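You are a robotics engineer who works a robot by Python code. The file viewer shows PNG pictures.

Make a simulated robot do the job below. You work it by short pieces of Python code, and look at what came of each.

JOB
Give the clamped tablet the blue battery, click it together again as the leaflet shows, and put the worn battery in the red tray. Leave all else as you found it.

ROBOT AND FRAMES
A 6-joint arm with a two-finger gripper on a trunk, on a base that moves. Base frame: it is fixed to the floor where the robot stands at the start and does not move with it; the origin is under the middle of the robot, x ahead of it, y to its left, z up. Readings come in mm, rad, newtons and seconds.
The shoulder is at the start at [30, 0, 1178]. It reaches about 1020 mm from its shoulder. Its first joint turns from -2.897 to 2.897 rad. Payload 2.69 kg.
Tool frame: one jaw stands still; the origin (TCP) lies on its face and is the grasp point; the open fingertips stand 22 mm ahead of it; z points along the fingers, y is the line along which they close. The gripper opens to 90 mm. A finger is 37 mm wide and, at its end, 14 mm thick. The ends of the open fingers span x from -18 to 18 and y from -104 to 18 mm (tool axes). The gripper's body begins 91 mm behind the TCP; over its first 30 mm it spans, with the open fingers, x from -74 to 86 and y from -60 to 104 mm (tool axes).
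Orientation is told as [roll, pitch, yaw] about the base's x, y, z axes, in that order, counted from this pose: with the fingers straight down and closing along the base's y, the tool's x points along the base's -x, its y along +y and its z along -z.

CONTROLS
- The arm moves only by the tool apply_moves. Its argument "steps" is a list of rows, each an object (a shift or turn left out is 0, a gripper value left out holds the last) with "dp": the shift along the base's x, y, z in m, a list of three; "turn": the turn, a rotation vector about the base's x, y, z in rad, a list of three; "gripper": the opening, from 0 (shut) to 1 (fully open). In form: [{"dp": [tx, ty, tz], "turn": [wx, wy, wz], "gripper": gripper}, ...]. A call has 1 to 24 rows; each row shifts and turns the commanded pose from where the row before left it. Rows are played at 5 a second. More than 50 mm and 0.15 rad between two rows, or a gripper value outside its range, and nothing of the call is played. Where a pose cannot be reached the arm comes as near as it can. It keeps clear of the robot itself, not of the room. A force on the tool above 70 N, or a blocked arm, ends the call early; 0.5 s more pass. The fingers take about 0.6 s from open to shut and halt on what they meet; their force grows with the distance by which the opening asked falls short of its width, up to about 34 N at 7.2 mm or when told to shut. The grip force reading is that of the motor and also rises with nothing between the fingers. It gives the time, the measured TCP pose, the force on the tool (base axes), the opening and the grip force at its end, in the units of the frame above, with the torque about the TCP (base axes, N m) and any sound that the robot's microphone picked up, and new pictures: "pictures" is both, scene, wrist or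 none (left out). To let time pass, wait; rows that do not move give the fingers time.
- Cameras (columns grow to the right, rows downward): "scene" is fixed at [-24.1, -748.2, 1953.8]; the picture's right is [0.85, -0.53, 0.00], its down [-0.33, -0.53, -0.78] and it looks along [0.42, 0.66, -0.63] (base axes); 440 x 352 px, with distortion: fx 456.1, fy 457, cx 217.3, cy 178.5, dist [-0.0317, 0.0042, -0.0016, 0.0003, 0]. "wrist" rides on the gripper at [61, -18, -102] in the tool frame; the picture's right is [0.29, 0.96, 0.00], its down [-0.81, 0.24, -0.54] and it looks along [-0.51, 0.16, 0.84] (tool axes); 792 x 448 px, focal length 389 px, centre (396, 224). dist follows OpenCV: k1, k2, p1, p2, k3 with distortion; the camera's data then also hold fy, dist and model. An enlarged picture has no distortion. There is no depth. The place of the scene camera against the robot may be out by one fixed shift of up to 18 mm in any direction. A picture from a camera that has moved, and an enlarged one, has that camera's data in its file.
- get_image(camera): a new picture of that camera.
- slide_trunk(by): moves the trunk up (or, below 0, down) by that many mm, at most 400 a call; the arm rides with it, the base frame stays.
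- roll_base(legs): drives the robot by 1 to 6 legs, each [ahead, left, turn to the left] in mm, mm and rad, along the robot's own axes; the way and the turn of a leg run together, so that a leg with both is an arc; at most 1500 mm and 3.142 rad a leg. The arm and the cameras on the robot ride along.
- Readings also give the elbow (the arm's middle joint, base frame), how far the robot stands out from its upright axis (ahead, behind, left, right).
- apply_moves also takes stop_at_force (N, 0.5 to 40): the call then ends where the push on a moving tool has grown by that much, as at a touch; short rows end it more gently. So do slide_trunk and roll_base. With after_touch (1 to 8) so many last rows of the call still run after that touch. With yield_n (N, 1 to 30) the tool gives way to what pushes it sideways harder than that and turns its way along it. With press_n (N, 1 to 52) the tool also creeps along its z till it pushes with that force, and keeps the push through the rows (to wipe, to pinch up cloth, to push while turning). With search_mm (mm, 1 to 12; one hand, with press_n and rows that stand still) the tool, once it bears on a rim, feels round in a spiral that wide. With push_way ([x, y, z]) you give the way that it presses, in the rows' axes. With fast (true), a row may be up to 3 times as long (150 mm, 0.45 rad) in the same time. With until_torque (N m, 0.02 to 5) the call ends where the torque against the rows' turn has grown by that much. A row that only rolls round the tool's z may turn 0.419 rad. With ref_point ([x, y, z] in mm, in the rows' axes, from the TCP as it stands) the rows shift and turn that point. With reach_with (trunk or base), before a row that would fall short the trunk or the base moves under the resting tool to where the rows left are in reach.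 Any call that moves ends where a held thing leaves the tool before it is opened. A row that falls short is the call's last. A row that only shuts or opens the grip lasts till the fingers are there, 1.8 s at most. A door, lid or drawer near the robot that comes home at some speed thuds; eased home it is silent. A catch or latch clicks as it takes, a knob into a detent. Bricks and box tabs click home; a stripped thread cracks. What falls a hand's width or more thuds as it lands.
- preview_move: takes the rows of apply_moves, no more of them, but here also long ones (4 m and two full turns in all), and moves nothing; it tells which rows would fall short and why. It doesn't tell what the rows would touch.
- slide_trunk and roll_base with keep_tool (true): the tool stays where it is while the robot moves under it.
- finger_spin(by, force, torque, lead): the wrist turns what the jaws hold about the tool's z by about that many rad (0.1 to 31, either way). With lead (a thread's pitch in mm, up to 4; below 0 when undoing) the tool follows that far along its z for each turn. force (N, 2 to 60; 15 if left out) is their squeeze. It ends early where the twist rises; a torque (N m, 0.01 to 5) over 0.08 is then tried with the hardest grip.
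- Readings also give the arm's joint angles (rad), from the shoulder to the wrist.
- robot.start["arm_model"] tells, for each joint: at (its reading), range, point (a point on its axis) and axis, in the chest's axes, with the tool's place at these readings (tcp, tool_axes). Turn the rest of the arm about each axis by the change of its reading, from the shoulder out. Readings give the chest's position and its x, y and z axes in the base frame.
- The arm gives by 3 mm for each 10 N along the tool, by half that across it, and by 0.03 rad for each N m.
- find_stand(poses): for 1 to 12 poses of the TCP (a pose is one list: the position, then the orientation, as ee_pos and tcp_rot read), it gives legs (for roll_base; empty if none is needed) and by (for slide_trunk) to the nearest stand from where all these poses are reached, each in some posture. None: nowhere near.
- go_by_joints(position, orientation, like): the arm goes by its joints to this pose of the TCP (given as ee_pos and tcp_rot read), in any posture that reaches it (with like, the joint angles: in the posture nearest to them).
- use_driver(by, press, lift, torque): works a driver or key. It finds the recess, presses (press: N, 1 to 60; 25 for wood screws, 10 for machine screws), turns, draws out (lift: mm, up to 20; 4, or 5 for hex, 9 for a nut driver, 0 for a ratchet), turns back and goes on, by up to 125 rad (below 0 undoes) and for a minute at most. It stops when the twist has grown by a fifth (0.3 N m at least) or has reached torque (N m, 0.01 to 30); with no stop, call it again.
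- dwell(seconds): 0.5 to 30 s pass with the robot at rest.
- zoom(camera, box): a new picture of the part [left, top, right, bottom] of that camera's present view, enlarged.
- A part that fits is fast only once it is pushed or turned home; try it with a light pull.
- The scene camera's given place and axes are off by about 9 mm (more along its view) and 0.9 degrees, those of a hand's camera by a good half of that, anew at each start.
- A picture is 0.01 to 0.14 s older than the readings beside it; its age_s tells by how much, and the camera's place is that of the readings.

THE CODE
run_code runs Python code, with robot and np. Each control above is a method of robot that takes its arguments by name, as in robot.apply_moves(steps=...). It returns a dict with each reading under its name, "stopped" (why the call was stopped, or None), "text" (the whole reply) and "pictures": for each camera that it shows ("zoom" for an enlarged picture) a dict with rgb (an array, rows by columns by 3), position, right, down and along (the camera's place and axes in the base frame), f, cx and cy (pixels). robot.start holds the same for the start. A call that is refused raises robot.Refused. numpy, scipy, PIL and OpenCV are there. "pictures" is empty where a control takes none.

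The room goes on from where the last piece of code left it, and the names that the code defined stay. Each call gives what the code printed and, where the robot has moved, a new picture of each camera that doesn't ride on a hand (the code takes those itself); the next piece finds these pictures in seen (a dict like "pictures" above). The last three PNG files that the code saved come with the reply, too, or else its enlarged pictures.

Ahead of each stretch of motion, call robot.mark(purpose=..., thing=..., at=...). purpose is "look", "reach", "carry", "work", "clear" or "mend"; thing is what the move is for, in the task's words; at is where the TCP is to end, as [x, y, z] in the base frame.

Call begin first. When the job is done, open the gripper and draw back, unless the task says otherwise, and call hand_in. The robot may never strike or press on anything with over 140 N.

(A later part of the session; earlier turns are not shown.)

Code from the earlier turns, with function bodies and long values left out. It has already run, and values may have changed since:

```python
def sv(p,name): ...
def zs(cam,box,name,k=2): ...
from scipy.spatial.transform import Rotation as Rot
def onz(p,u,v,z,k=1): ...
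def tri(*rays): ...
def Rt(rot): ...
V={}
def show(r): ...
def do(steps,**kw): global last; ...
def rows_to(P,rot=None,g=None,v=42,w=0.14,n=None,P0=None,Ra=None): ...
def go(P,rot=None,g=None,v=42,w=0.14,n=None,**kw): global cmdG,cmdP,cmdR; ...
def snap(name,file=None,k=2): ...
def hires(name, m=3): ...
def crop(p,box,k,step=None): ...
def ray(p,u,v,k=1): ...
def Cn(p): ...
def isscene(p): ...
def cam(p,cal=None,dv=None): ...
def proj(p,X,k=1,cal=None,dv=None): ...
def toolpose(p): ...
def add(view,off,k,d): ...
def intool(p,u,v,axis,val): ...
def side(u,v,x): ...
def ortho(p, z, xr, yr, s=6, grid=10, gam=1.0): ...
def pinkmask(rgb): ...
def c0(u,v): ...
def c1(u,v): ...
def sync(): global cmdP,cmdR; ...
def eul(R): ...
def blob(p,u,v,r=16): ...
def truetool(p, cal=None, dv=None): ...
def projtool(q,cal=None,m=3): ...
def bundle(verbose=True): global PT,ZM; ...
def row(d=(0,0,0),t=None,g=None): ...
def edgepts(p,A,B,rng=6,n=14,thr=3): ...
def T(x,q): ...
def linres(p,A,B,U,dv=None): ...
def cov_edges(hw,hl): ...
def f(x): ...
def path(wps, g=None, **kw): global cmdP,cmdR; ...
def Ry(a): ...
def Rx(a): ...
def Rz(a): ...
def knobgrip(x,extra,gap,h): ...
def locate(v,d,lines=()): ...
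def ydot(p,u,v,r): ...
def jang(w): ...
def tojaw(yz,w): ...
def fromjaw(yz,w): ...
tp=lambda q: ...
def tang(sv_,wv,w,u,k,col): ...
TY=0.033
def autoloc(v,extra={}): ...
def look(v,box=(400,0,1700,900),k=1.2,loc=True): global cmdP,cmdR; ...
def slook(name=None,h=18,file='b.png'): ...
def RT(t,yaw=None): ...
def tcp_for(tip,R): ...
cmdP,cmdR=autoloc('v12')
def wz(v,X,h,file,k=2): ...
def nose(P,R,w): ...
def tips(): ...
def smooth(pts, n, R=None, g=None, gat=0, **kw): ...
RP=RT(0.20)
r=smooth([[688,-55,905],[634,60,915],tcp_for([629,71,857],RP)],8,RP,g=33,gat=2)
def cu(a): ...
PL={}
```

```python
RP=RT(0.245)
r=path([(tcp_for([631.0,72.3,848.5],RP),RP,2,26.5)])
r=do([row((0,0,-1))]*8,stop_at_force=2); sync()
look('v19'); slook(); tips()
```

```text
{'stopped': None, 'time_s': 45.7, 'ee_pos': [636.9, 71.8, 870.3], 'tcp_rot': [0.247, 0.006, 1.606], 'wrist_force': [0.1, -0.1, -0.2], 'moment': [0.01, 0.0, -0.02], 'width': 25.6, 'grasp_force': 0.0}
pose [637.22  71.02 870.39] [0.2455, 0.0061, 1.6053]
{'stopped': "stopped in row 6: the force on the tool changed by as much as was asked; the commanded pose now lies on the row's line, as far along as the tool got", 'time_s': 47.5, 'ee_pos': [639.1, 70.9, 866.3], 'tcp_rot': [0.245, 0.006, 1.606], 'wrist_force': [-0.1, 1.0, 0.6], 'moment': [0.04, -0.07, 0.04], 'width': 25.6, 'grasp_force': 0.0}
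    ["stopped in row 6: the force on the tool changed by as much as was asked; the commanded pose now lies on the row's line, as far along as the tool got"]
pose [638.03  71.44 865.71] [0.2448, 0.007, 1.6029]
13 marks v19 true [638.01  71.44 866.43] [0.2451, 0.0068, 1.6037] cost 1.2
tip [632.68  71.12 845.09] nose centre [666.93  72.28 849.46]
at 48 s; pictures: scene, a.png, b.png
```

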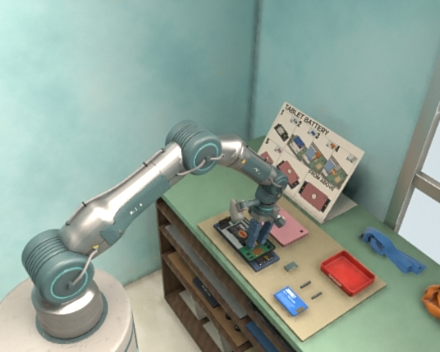

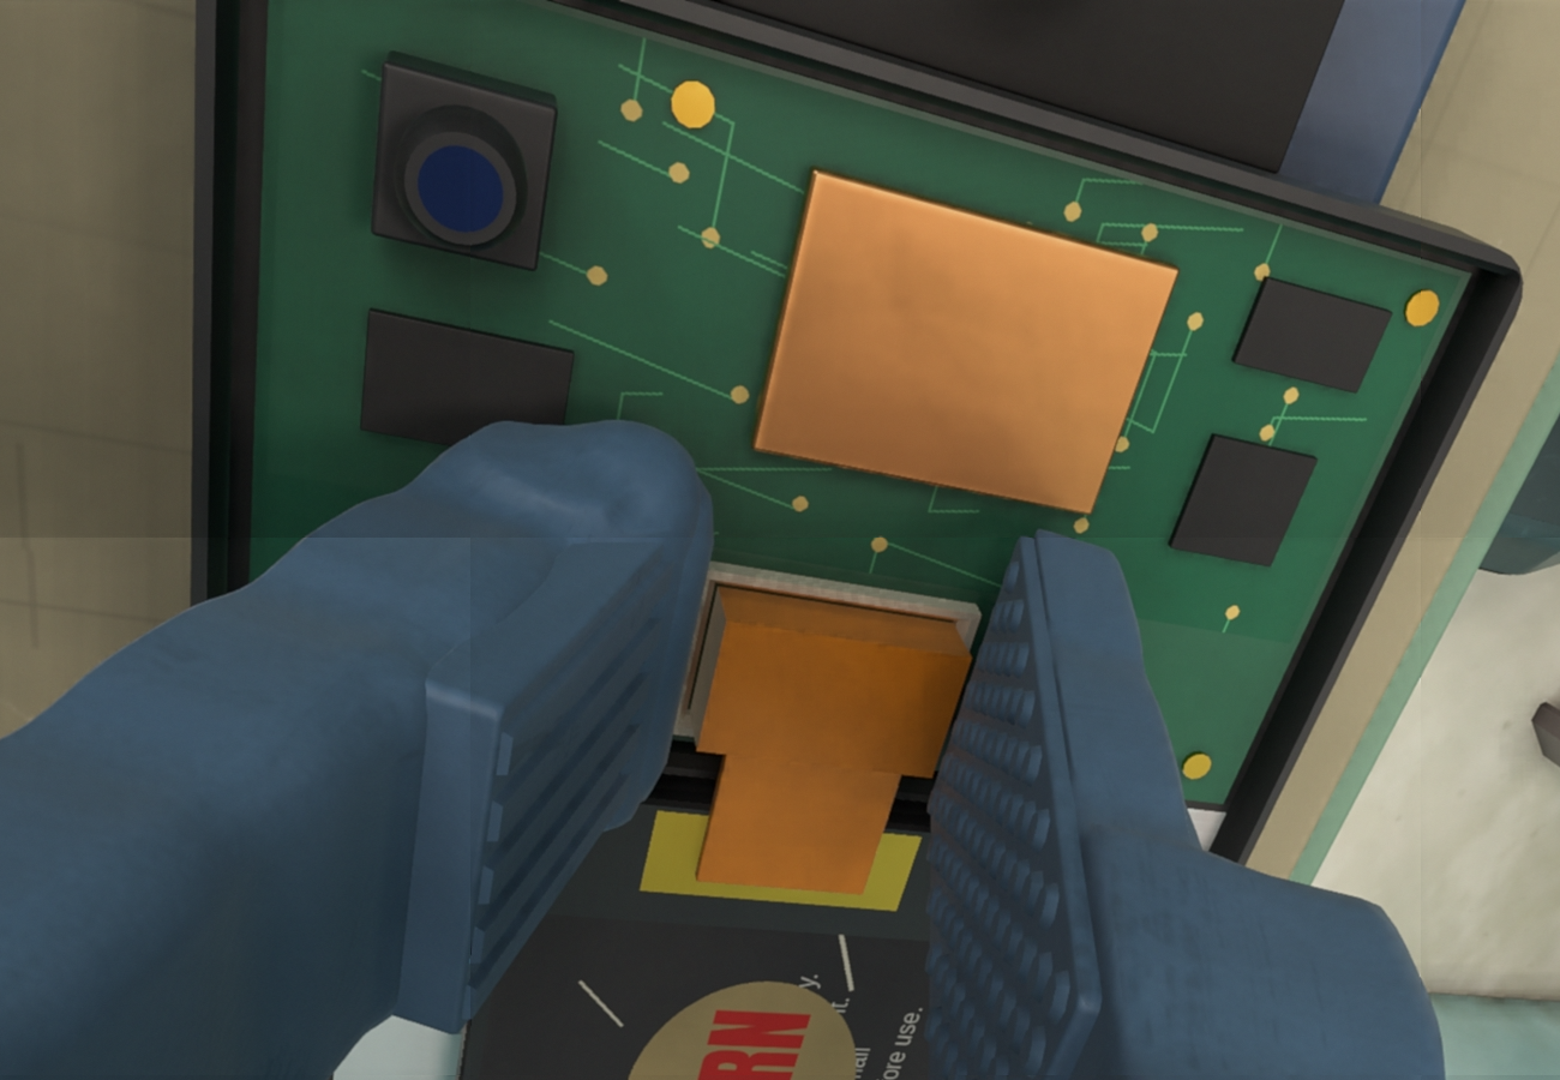

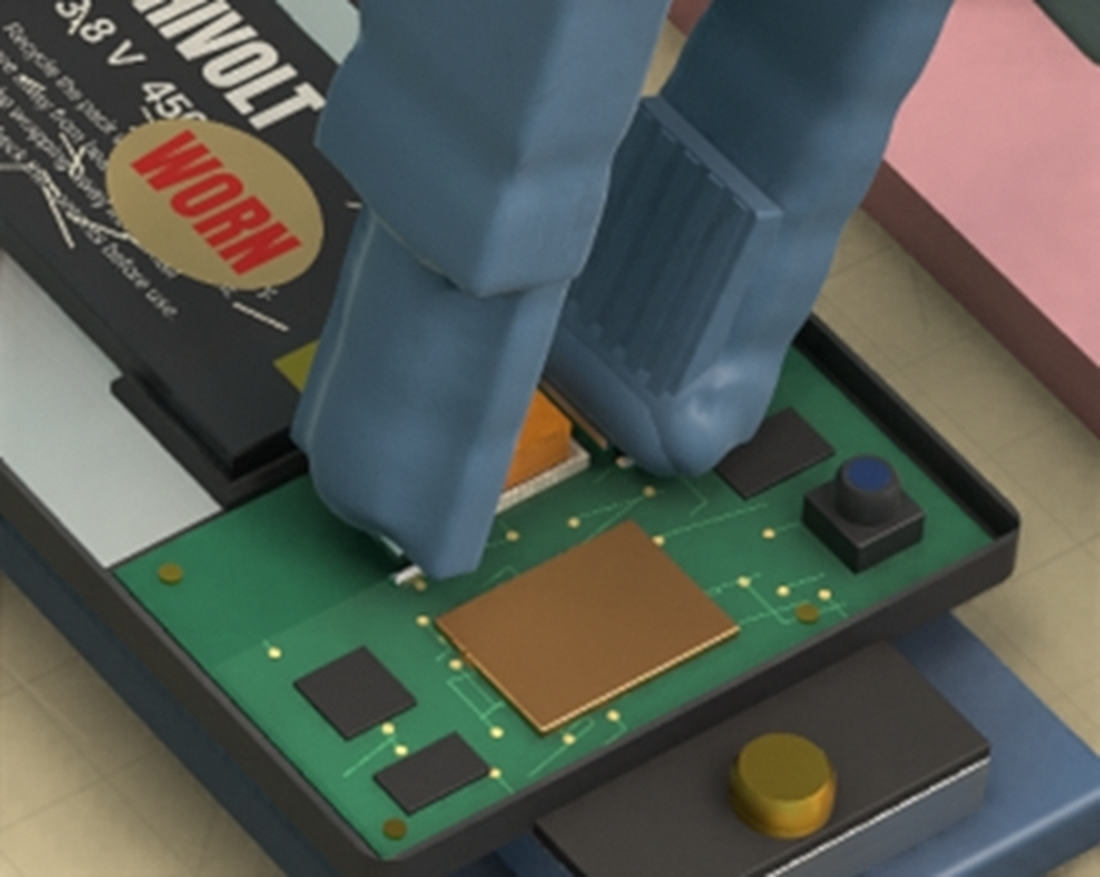

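```python
RP=RT(0.215)
r=path([(tcp_for([631.9,71.8,843.5],RP),RP,1),(tcp_for([632.1,71.8,842.9],RP),None,1,22.5),(tcp_for([632.4,71.8,842.7],RP),None,1),(tcp_for([632.4,71.8,842.7],RP),None,2,16)])
look('v20'); slook(); tips()
```

```text
{'stopped': None, 'time_s': 48.6, 'ee_pos': [638.6, 70.9, 866.2], 'tcp_rot': [0.208, -0.005, 1.608], 'wrist_force': [2.7, -0.7, 3.8], 'moment': [0.0, -0.1, 0.0], 'width': 15.4, 'grasp_force': 0.1}
    ['mean force: [2.35, -0.05, 4.04]']
pose [637.88  70.92 865.96] [0.209, -0.0061, 1.6051]
12 marks v20 true [637.36  71.43 866.48] [0.2096, -0.0064, 1.6051] cost 1.9
tip [632.78  71.41 844.96] nose centre [657.24  72.19 854.65]
at 49 s; pictures: scene, a.png, b.png
```

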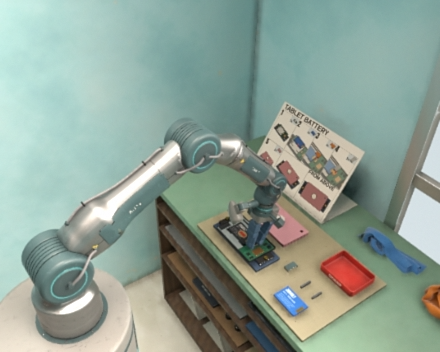

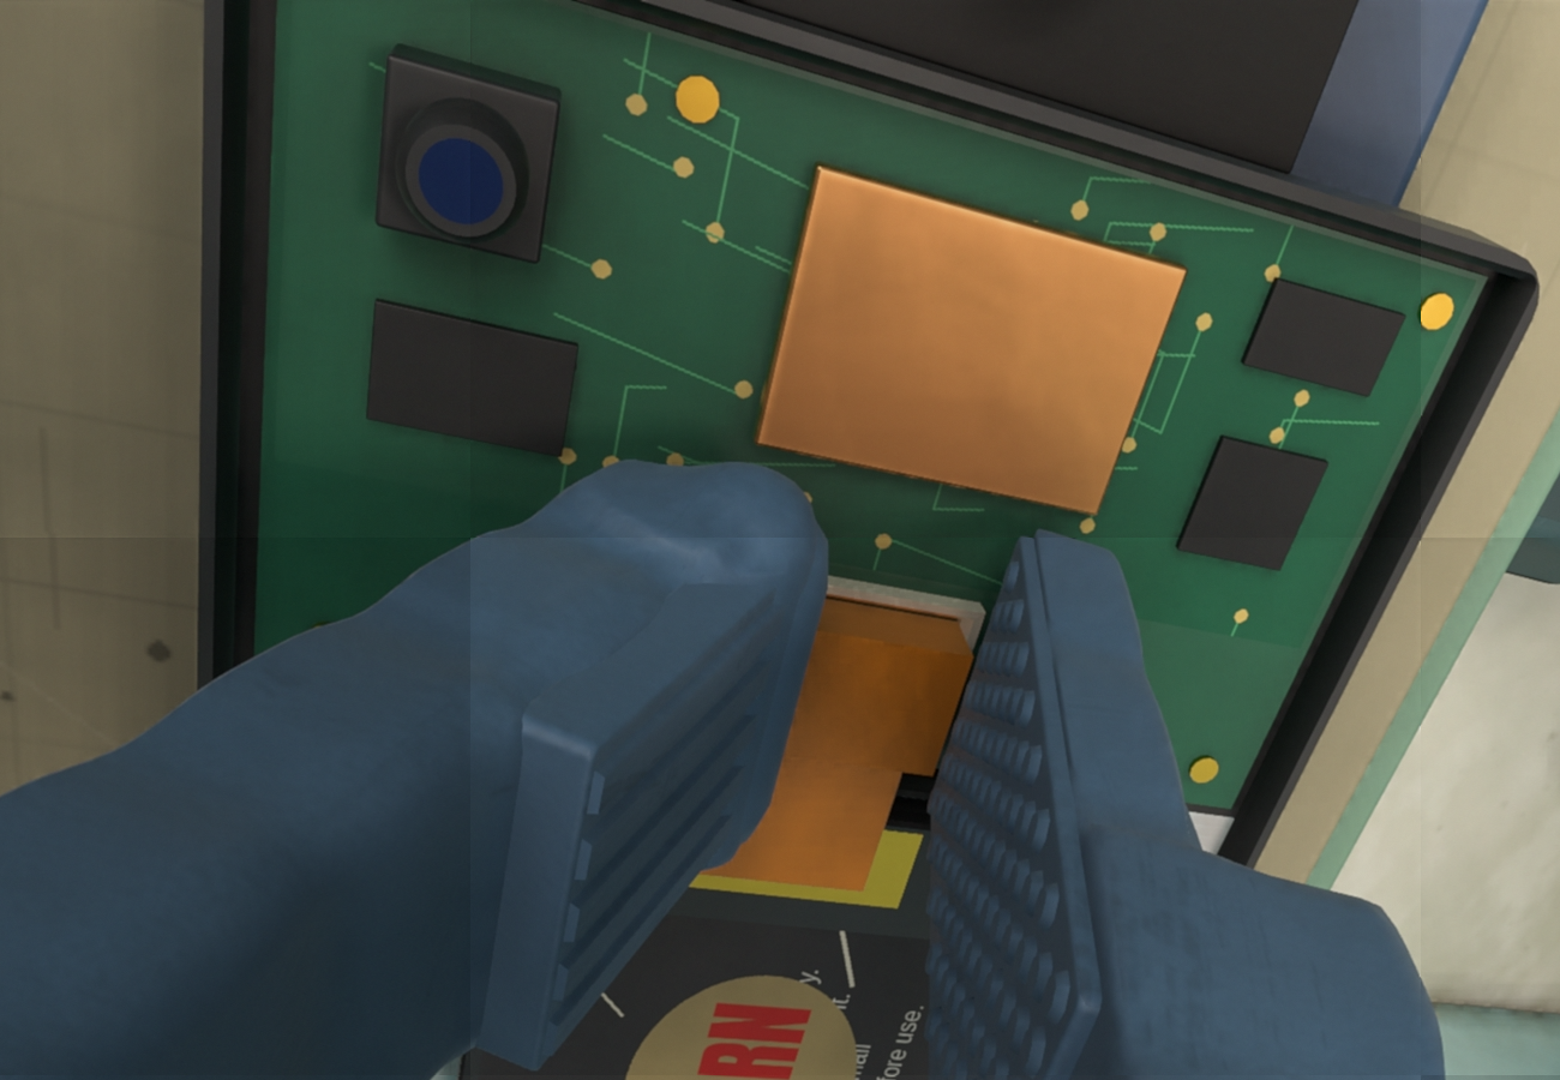

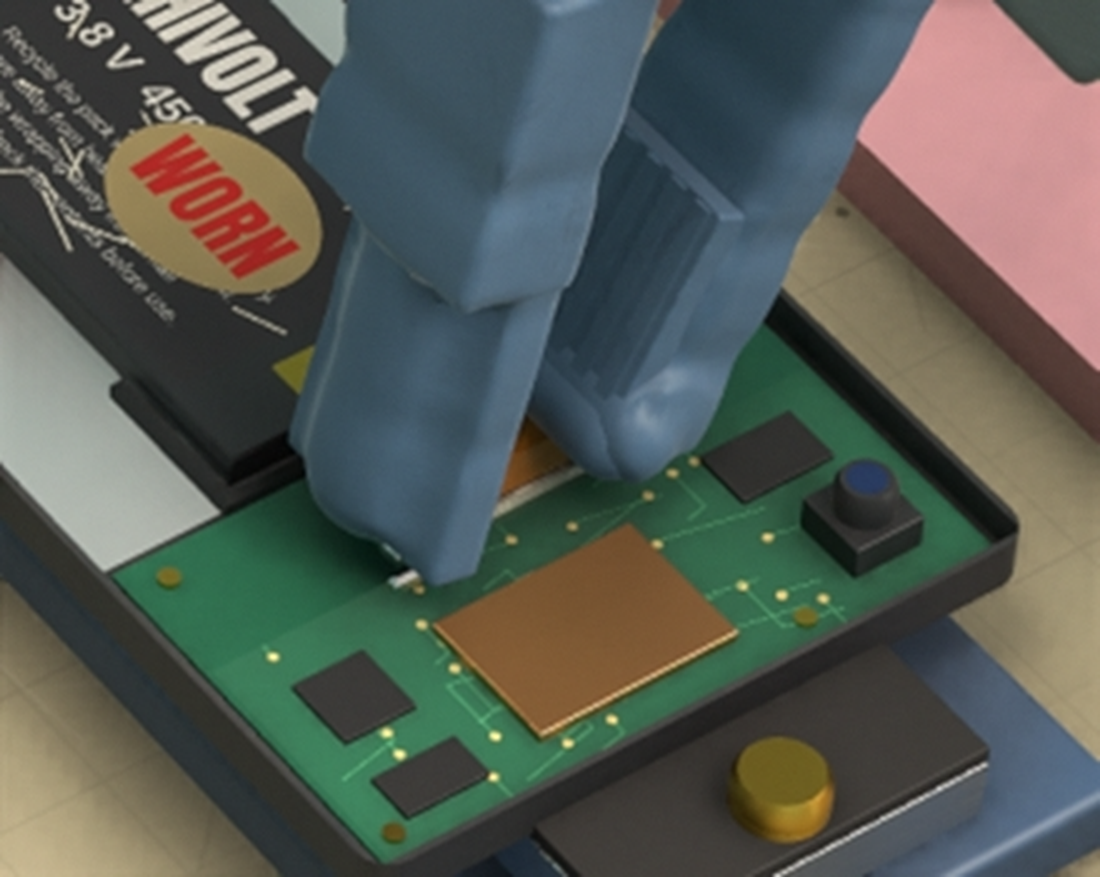

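```python
def rel(d,dt=0,g=None):
    # shift of the fixed tip and change of lean about it
    rv=Rz(TY)@np.array([0,dt,0]); t=cmdR@[0,0,22]; return row(np.array(d,float)-np.cross(rv,t),rv,g)
robot.mark(purpose='mend',thing='orange battery plug',at=[637,72,864.5])
r=do([rel((-0.5,0,1.5),0,27),rel((-1.3,0.5,0),0.015),rel((0,0.5,-1.2),0.015),row()]); sync()
look('v21'); slook(); tips()
```

```text
{'stopped': None, 'time_s': 49.5, 'ee_pos': [637.5, 72.2, 867.8], 'tcp_rot': [0.24, -0.006, 1.607], 'wrist_force': [0.9, 0.5, 4.9], 'moment': [-0.01, -0.18, 0.01], 'width': 26.3, 'grasp_force': 0.0}
pose [637.62  71.83 864.97] [0.2398, -0.0072, 1.6069]
13 marks v21 true [636.89  71.71 866.44] [0.2407, -0.0074, 1.6066] cost 3.6
tip [631.65  71.68 845.08] nose centre [666.53  72.9  849.33]
at 50 s; pictures: scene, a.png, b.png
```

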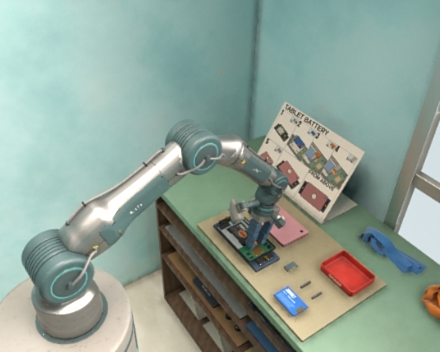

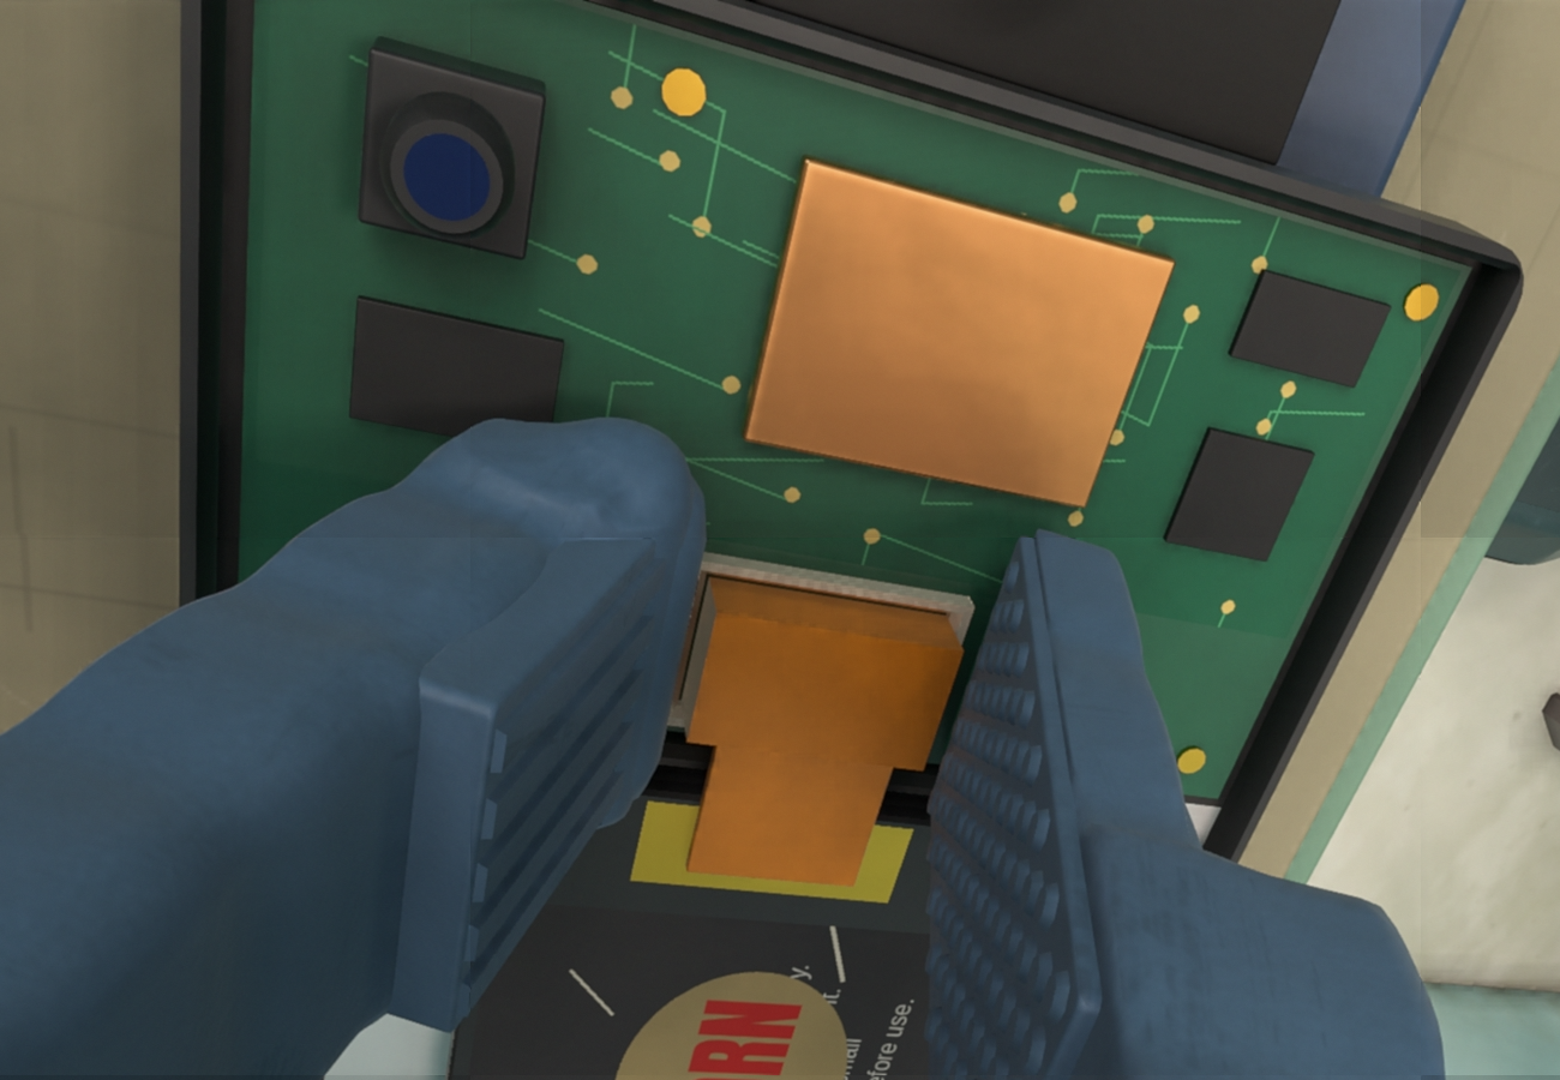

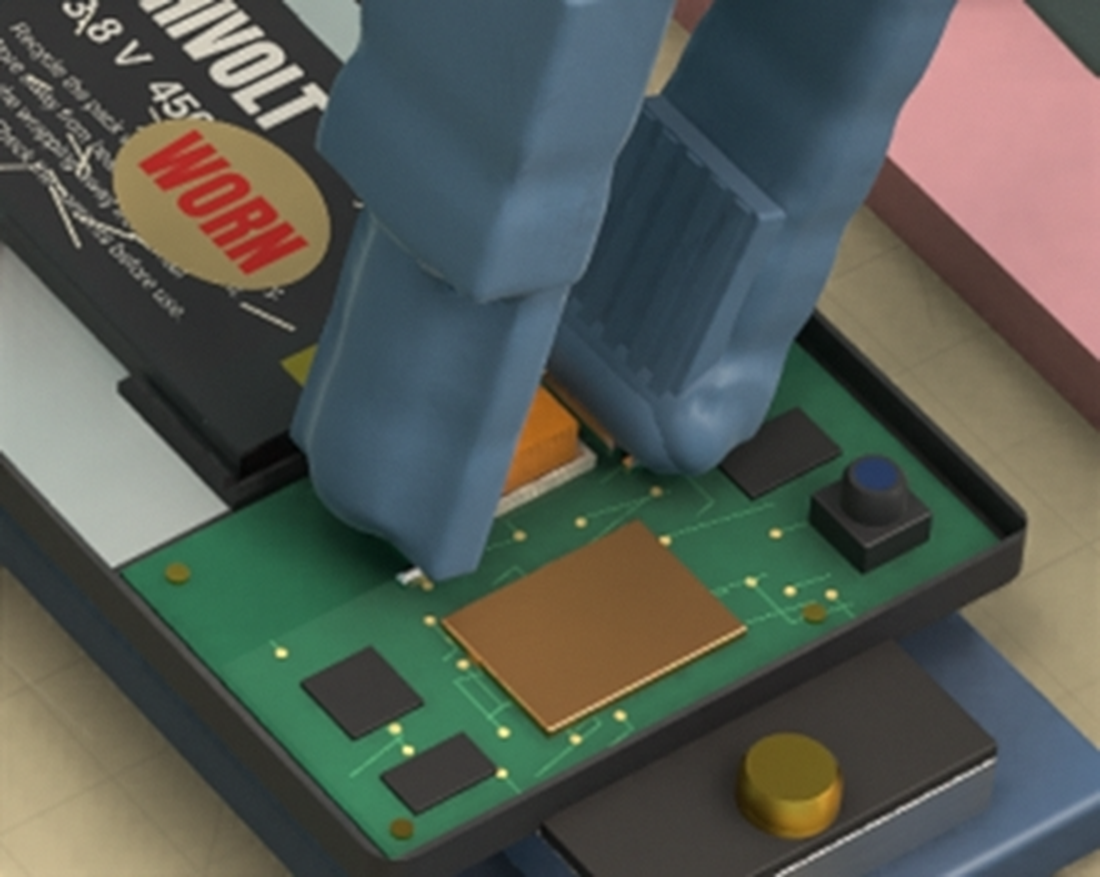

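```python
r=do([row((0,0,-0.8),g=22.5),row((0,0,-0.8)),row(),row((0.4,0,0),g=19.4),row(),row()]); sync()
look('v22'); slook(); tips()
```

```text
{'stopped': None, 'time_s': 50.9, 'ee_pos': [638.2, 71.5, 866.6], 'tcp_rot': [0.237, -0.003, 1.607], 'wrist_force': [2.5, -1.4, 9.3], 'moment': [0.01, -0.24, -0.05], 'width': 18.2, 'grasp_force': 0.0}
    ['mean force: [2.88, -1.05, 9.02]']
pose [637.48  71.5  866.45] [0.2395, -0.0038, 1.6048]
14 marks v22 true [638.    71.87 867.25] [0.2395, -0.0042, 1.6052] cost 1.8
tip [632.78  71.78 845.88] nose centre [660.1   72.69 853.51]
at 51 s; pictures: scene, a.png, b.png
```

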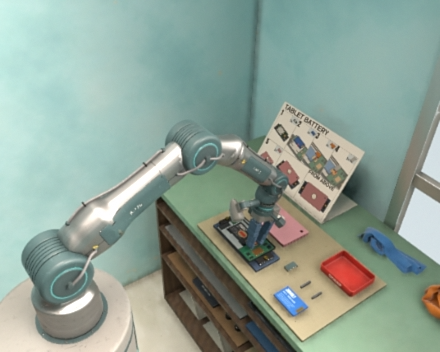

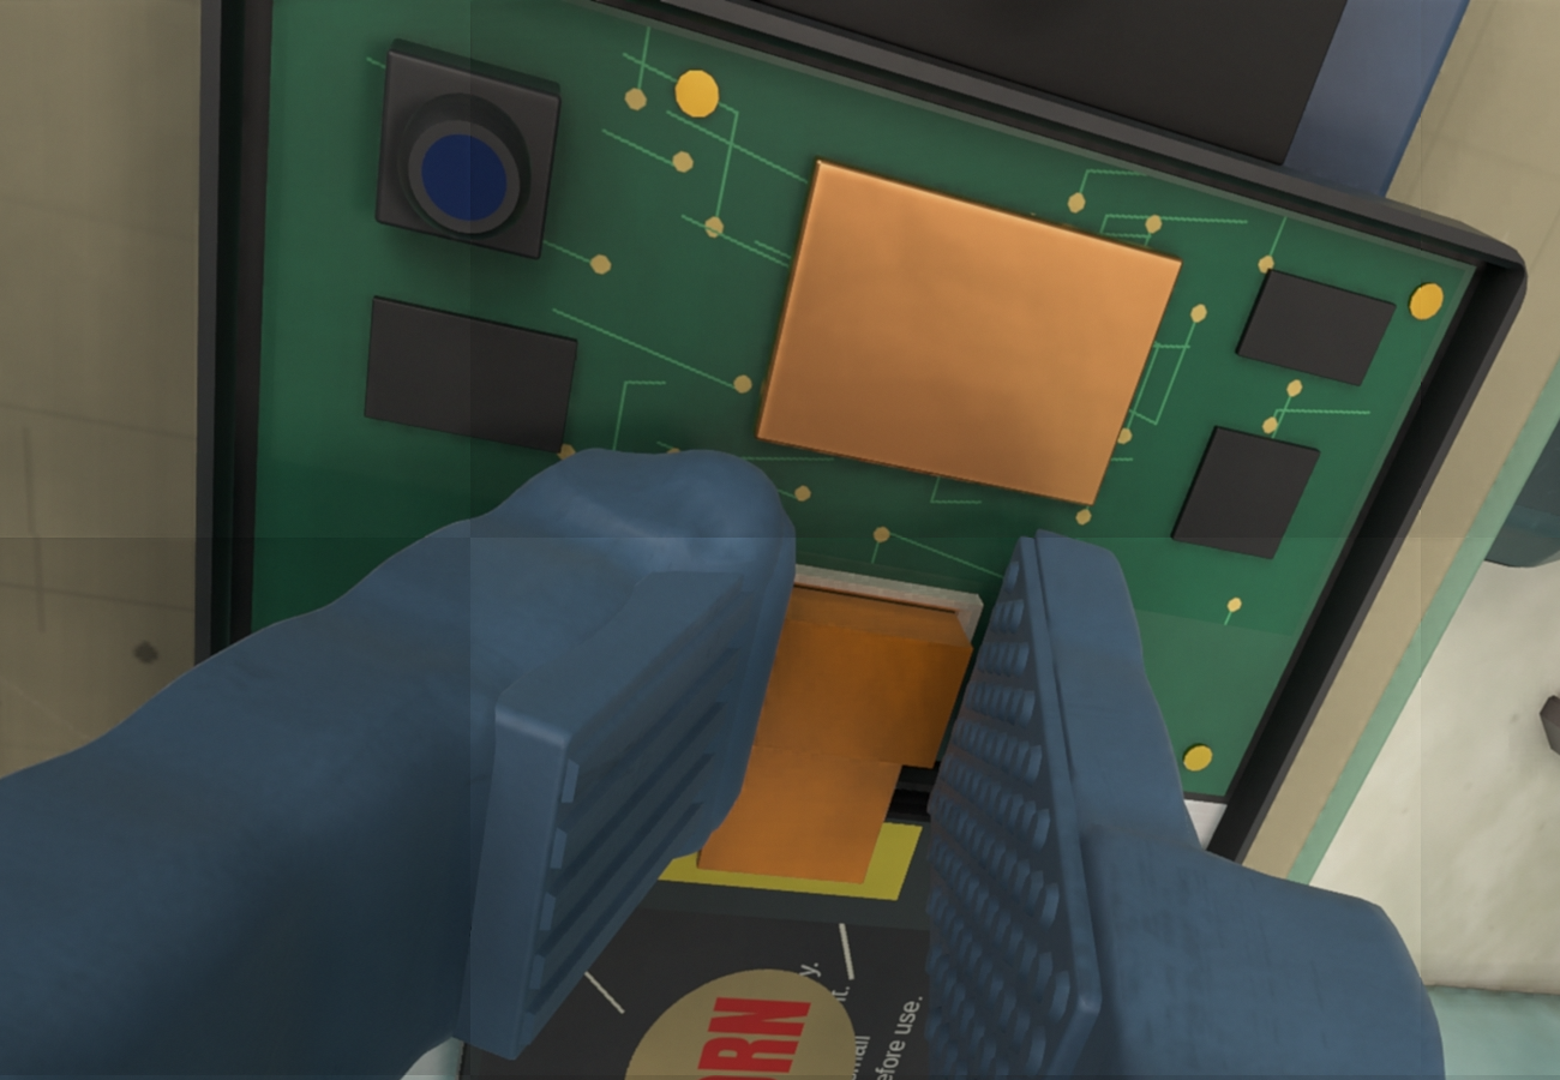

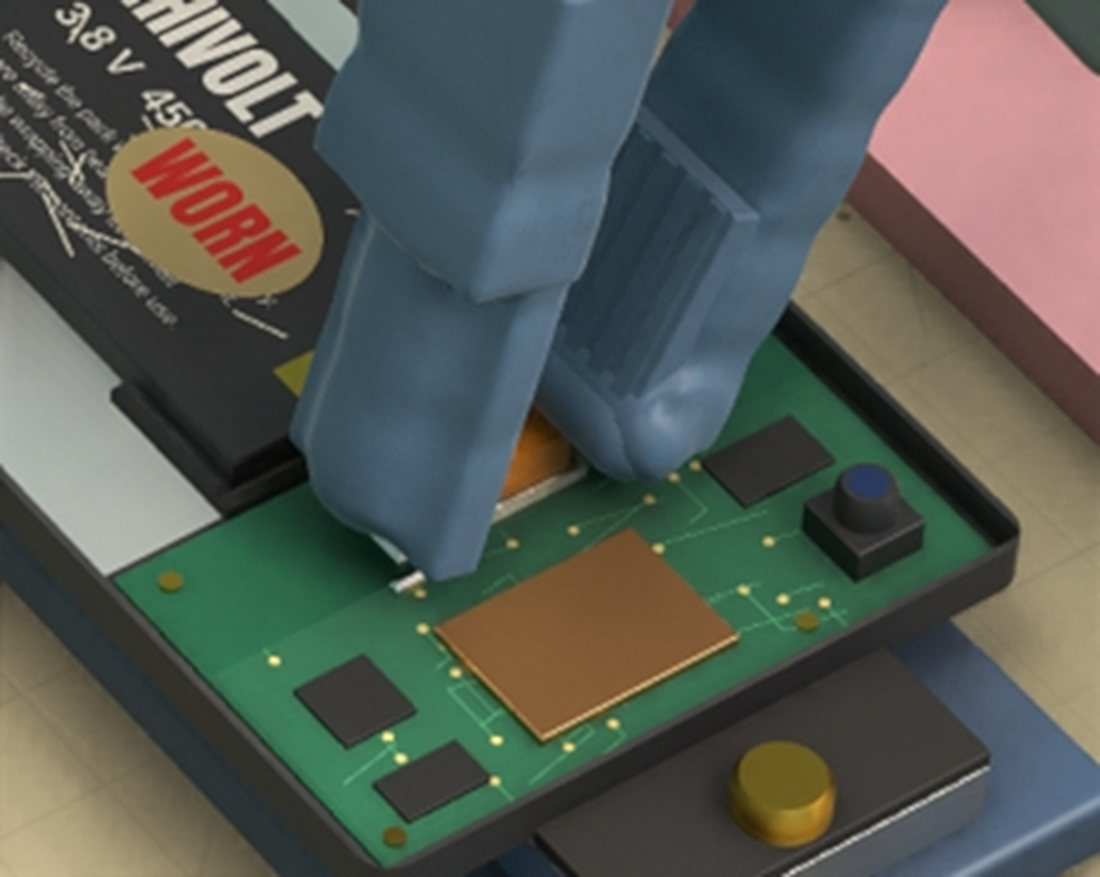

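```python
r=do([row((-0.3,0,0),g=24.2),row(),row(),row()]); sync()
look('v23'); slook(); tips()
```

```text
{'stopped': None, 'time_s': 53.0, 'ee_pos': [636.6, 71.6, 867.9], 'tcp_rot': [0.244, -0.01, 1.607], 'wrist_force': [-3.0, 0.2, 12.6], 'moment': [0.02, -0.2, -0.05], 'width': 21.2, 'grasp_force': 0.0}
    ['mean force: [-3.56, 0.08, 12.69]']
pose [635.38  71.74 869.67] [0.2423, -0.0088, 1.6052]
14 marks v23 true [636.04  71.76 868.21] [0.2416, -0.0085, 1.6052] cost 3.4
tip [630.77  71.76 846.85] nose centre [660.89  72.75 853.1 ]
at 53 s; pictures: scene, a.png, b.png
```

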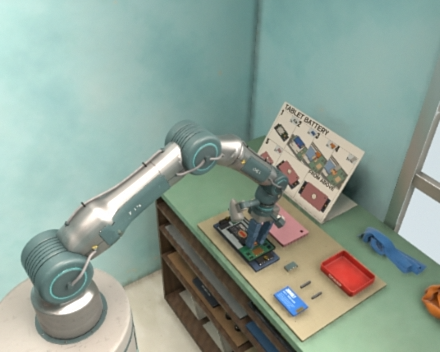

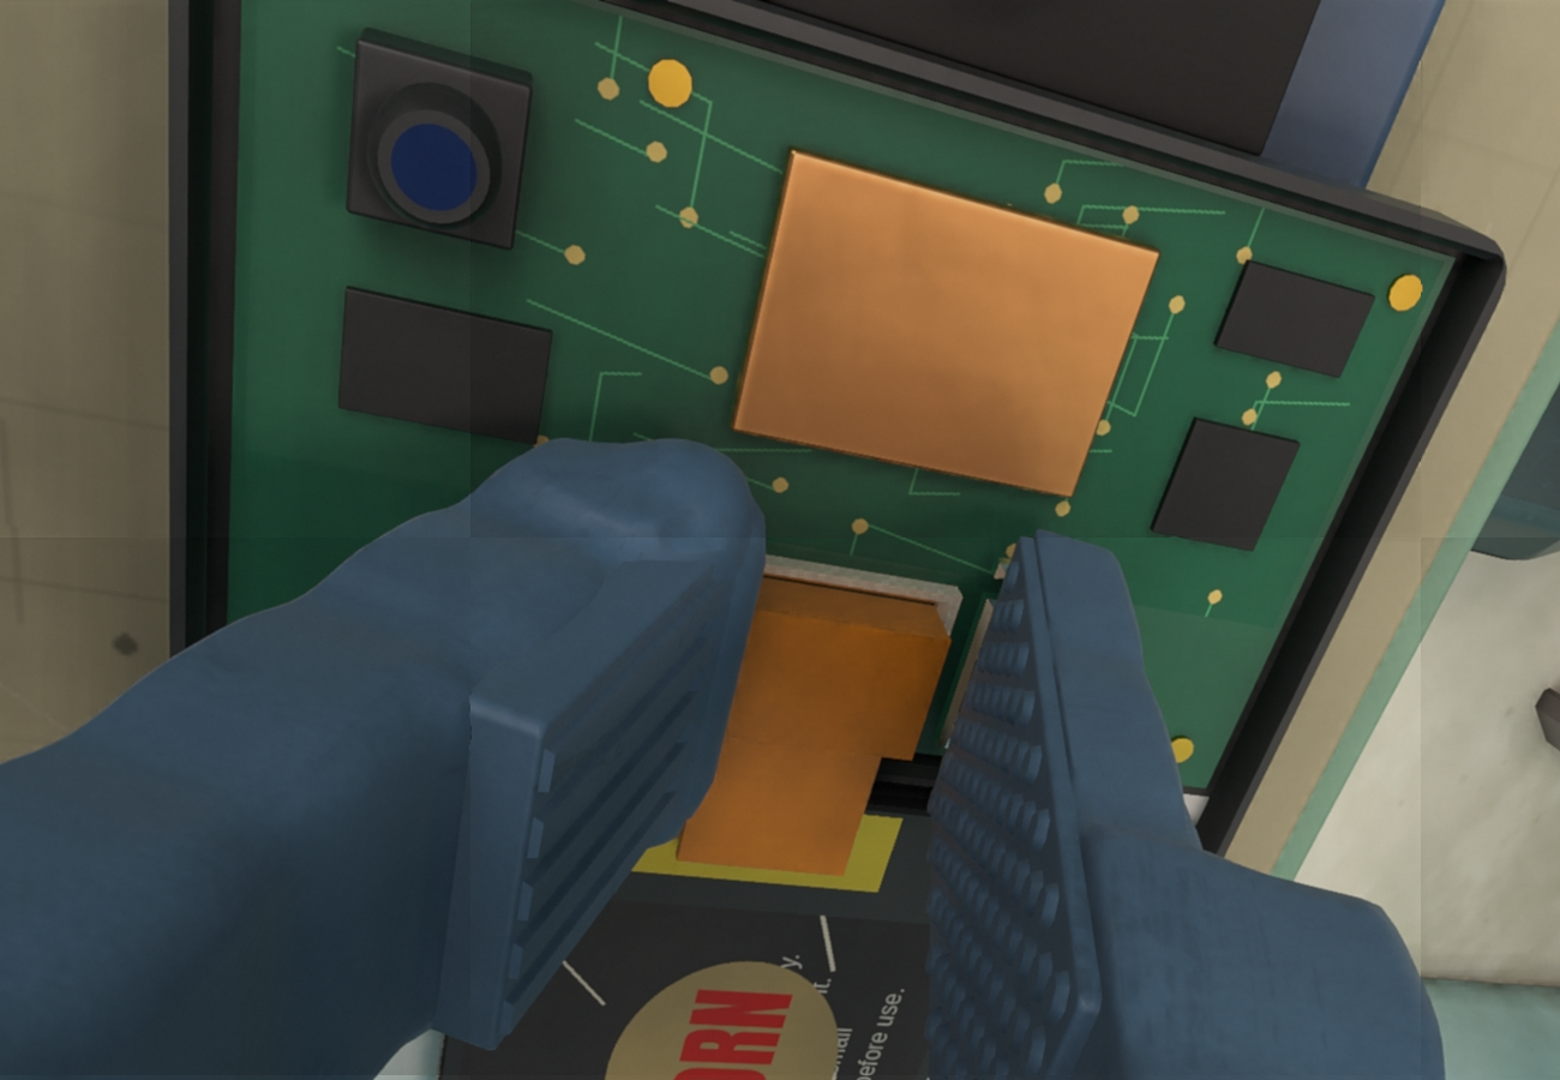

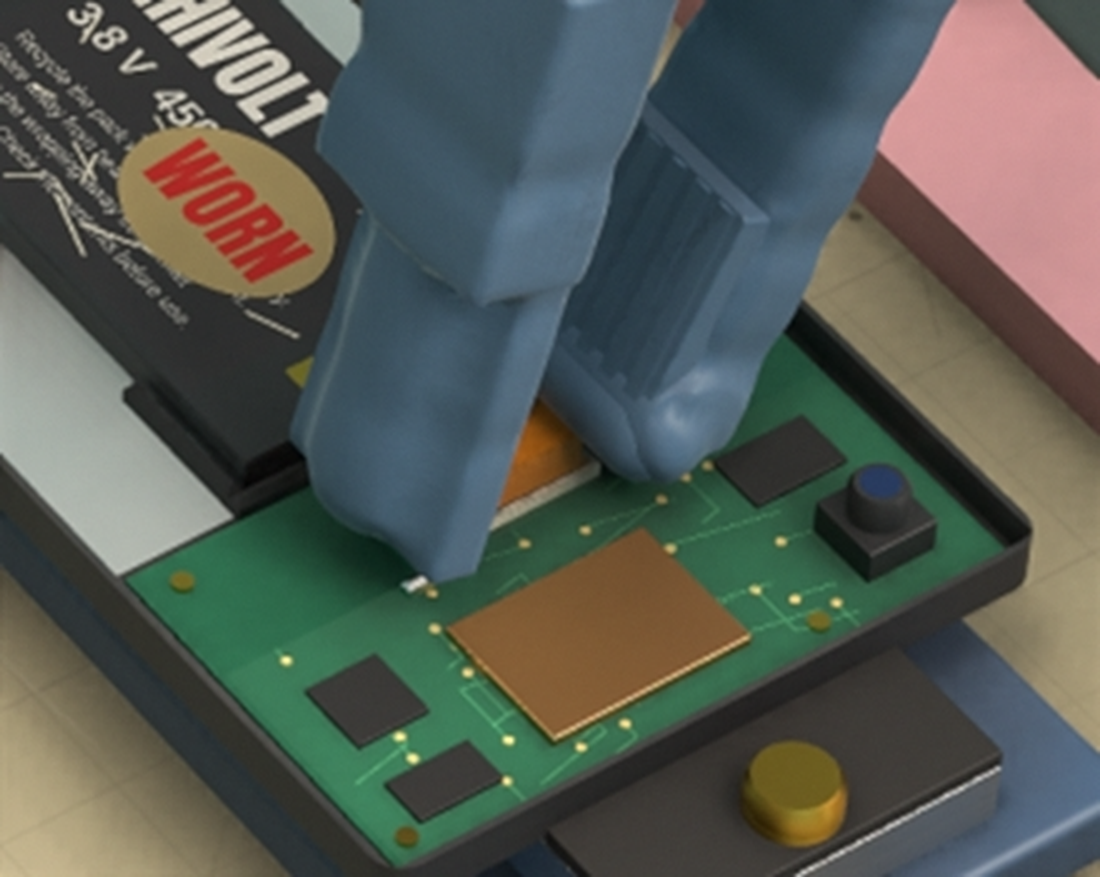

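```python
r=do([row((0.3,0,4.2)),row((0.5,0.8,0)),row()]); sync()
look('v24'); tips()
```

```text
{'stopped': None, 'time_s': 53.7, 'ee_pos': [635.9, 72.2, 868.1], 'tcp_rot': [0.249, -0.007, 1.606], 'wrist_force': [-1.5, -1.3, 5.9], 'moment': [0.0, -0.09, -0.01], 'width': 22.4, 'grasp_force': 0.1}
pose [636.33  71.21 867.68] [0.2478, -0.0067, 1.6057]
15 marks v24 true [635.54  72.04 868.82] [0.2487, -0.0073, 1.6055] cost 3.1
tip [630.12  72.01 847.49] nose centre [661.4   73.06 853.01]
at 54 s; pictures: scene, a.png
```

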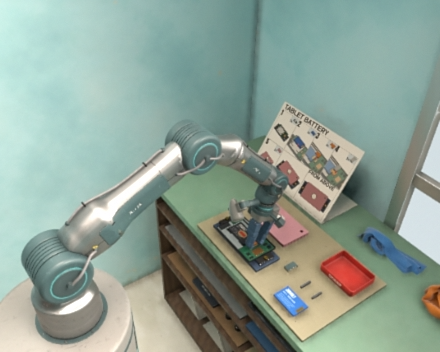

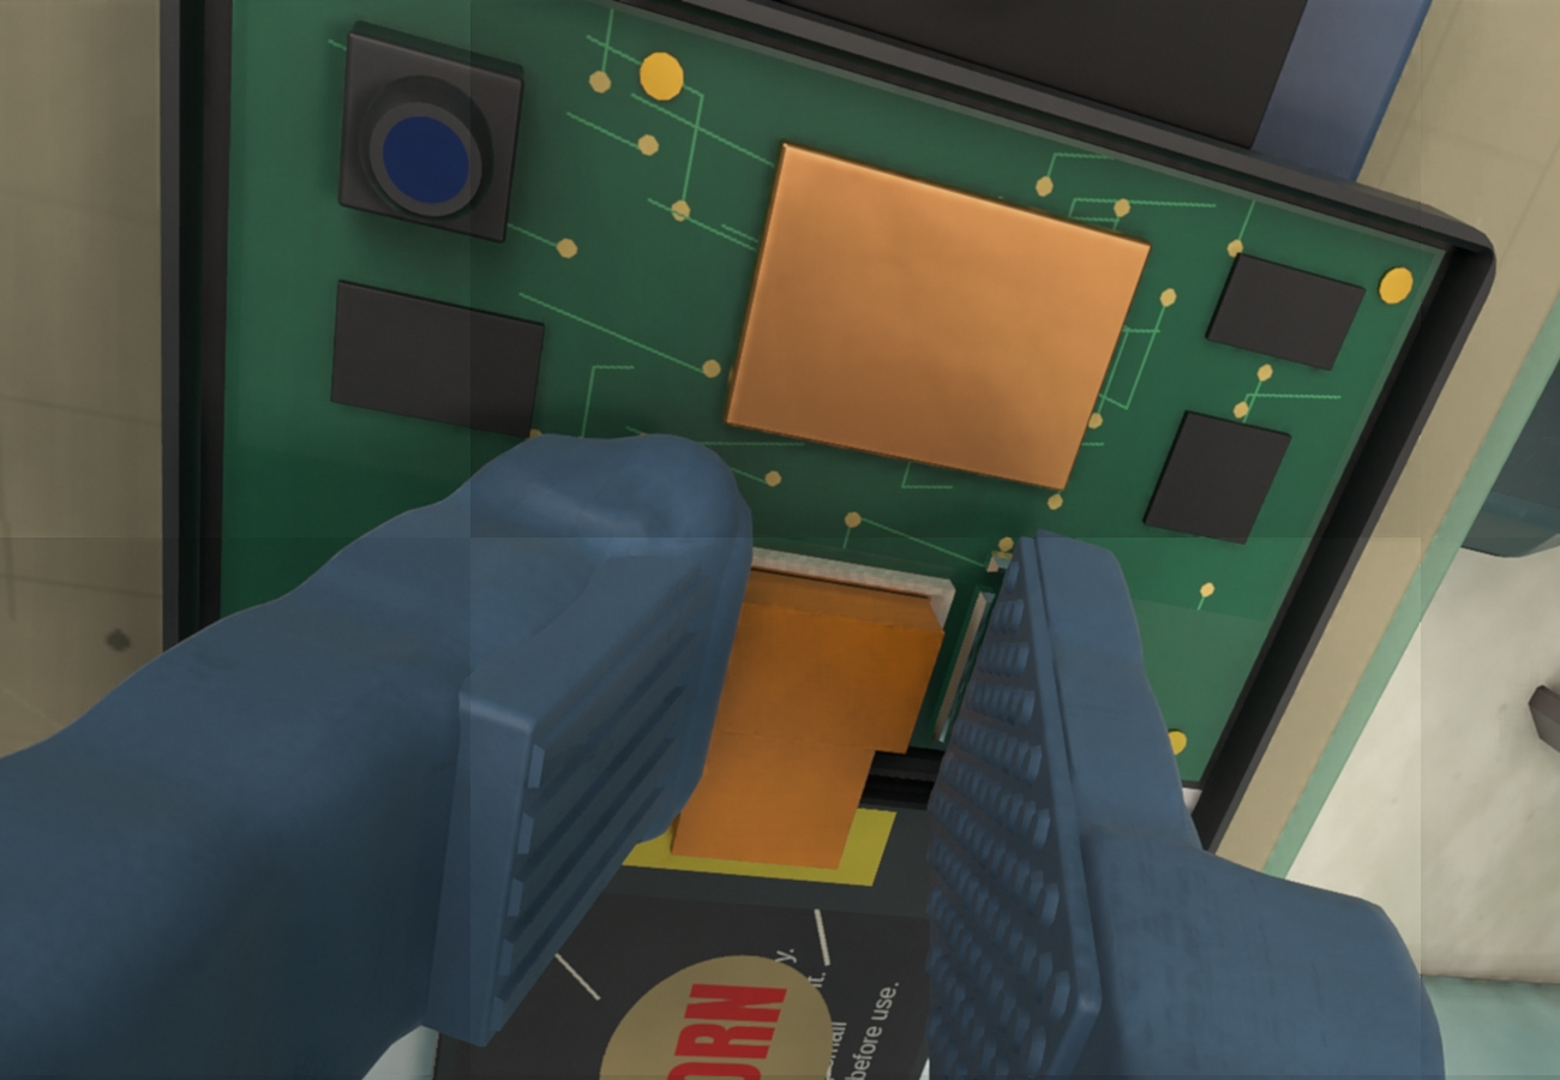

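```python
r=do([row((1.0,0,2.5)),row((0.8,0,0)),row()]); sync()
look('v25'); tips()
```

```text
{'stopped': None, 'time_s': 54.6, 'ee_pos': [639.6, 73.3, 868.5], 'tcp_rot': [0.249, -0.009, 1.607], 'wrist_force': [-0.1, 0.3, 0.1], 'moment': [0.04, 0.03, -0.03], 'width': 23.8, 'grasp_force': 0.0}
pose [638.54  73.19 869.26] [0.2469, -0.0071, 1.607]
13 marks v25 true [637.69  73.26 869.56] [0.2478, -0.0072, 1.6061] cost 1.7
tip [632.29  73.23 848.24] nose centre [664.87  74.34 853.21]
at 55 s; pictures: scene, a.png
```

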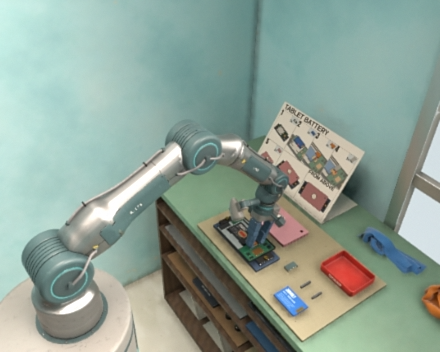

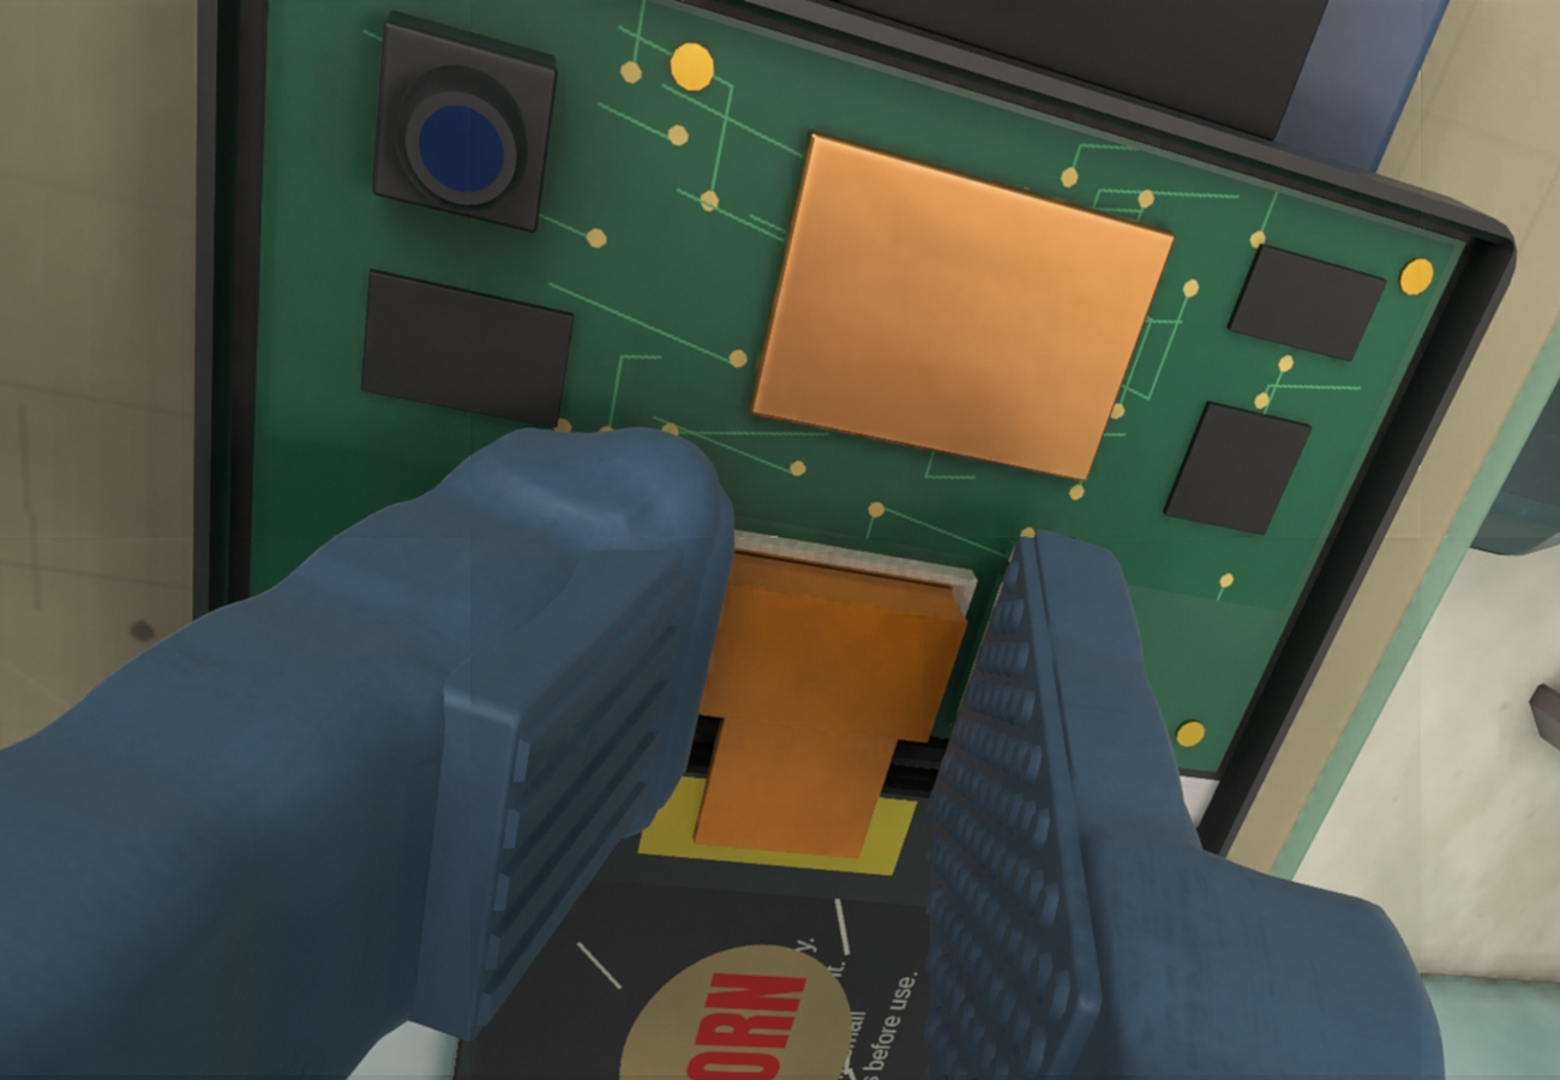

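```python
r=do([row((-0.3,0,-2)),row((-0.3,0,-2)),row((-0.2,0,-2)),row(),row()]); sync()
look('v26'); tips()
```

```text
{'stopped': None, 'time_s': 56.0, 'ee_pos': [637.7, 72.1, 864.8], 'tcp_rot': [0.244, -0.006, 1.606], 'wrist_force': [-1.5, -0.2, 3.3], 'moment': [-0.05, -0.09, 0.01], 'width': 23.4, 'grasp_force': 0.0}
    ['mean force: [-0.05, -0.91, 2.43]']
pose [637.23  73.11 864.19] [0.2447, -0.0059, 1.604]
13 marks v26 true [637.04  72.14 865.59] [0.2455, -0.0057, 1.6044] cost 3.7
tip [631.69  72.08 844.25] nose centre [663.89  73.13 849.46]
at 56 s; pictures: scene, a.png
```

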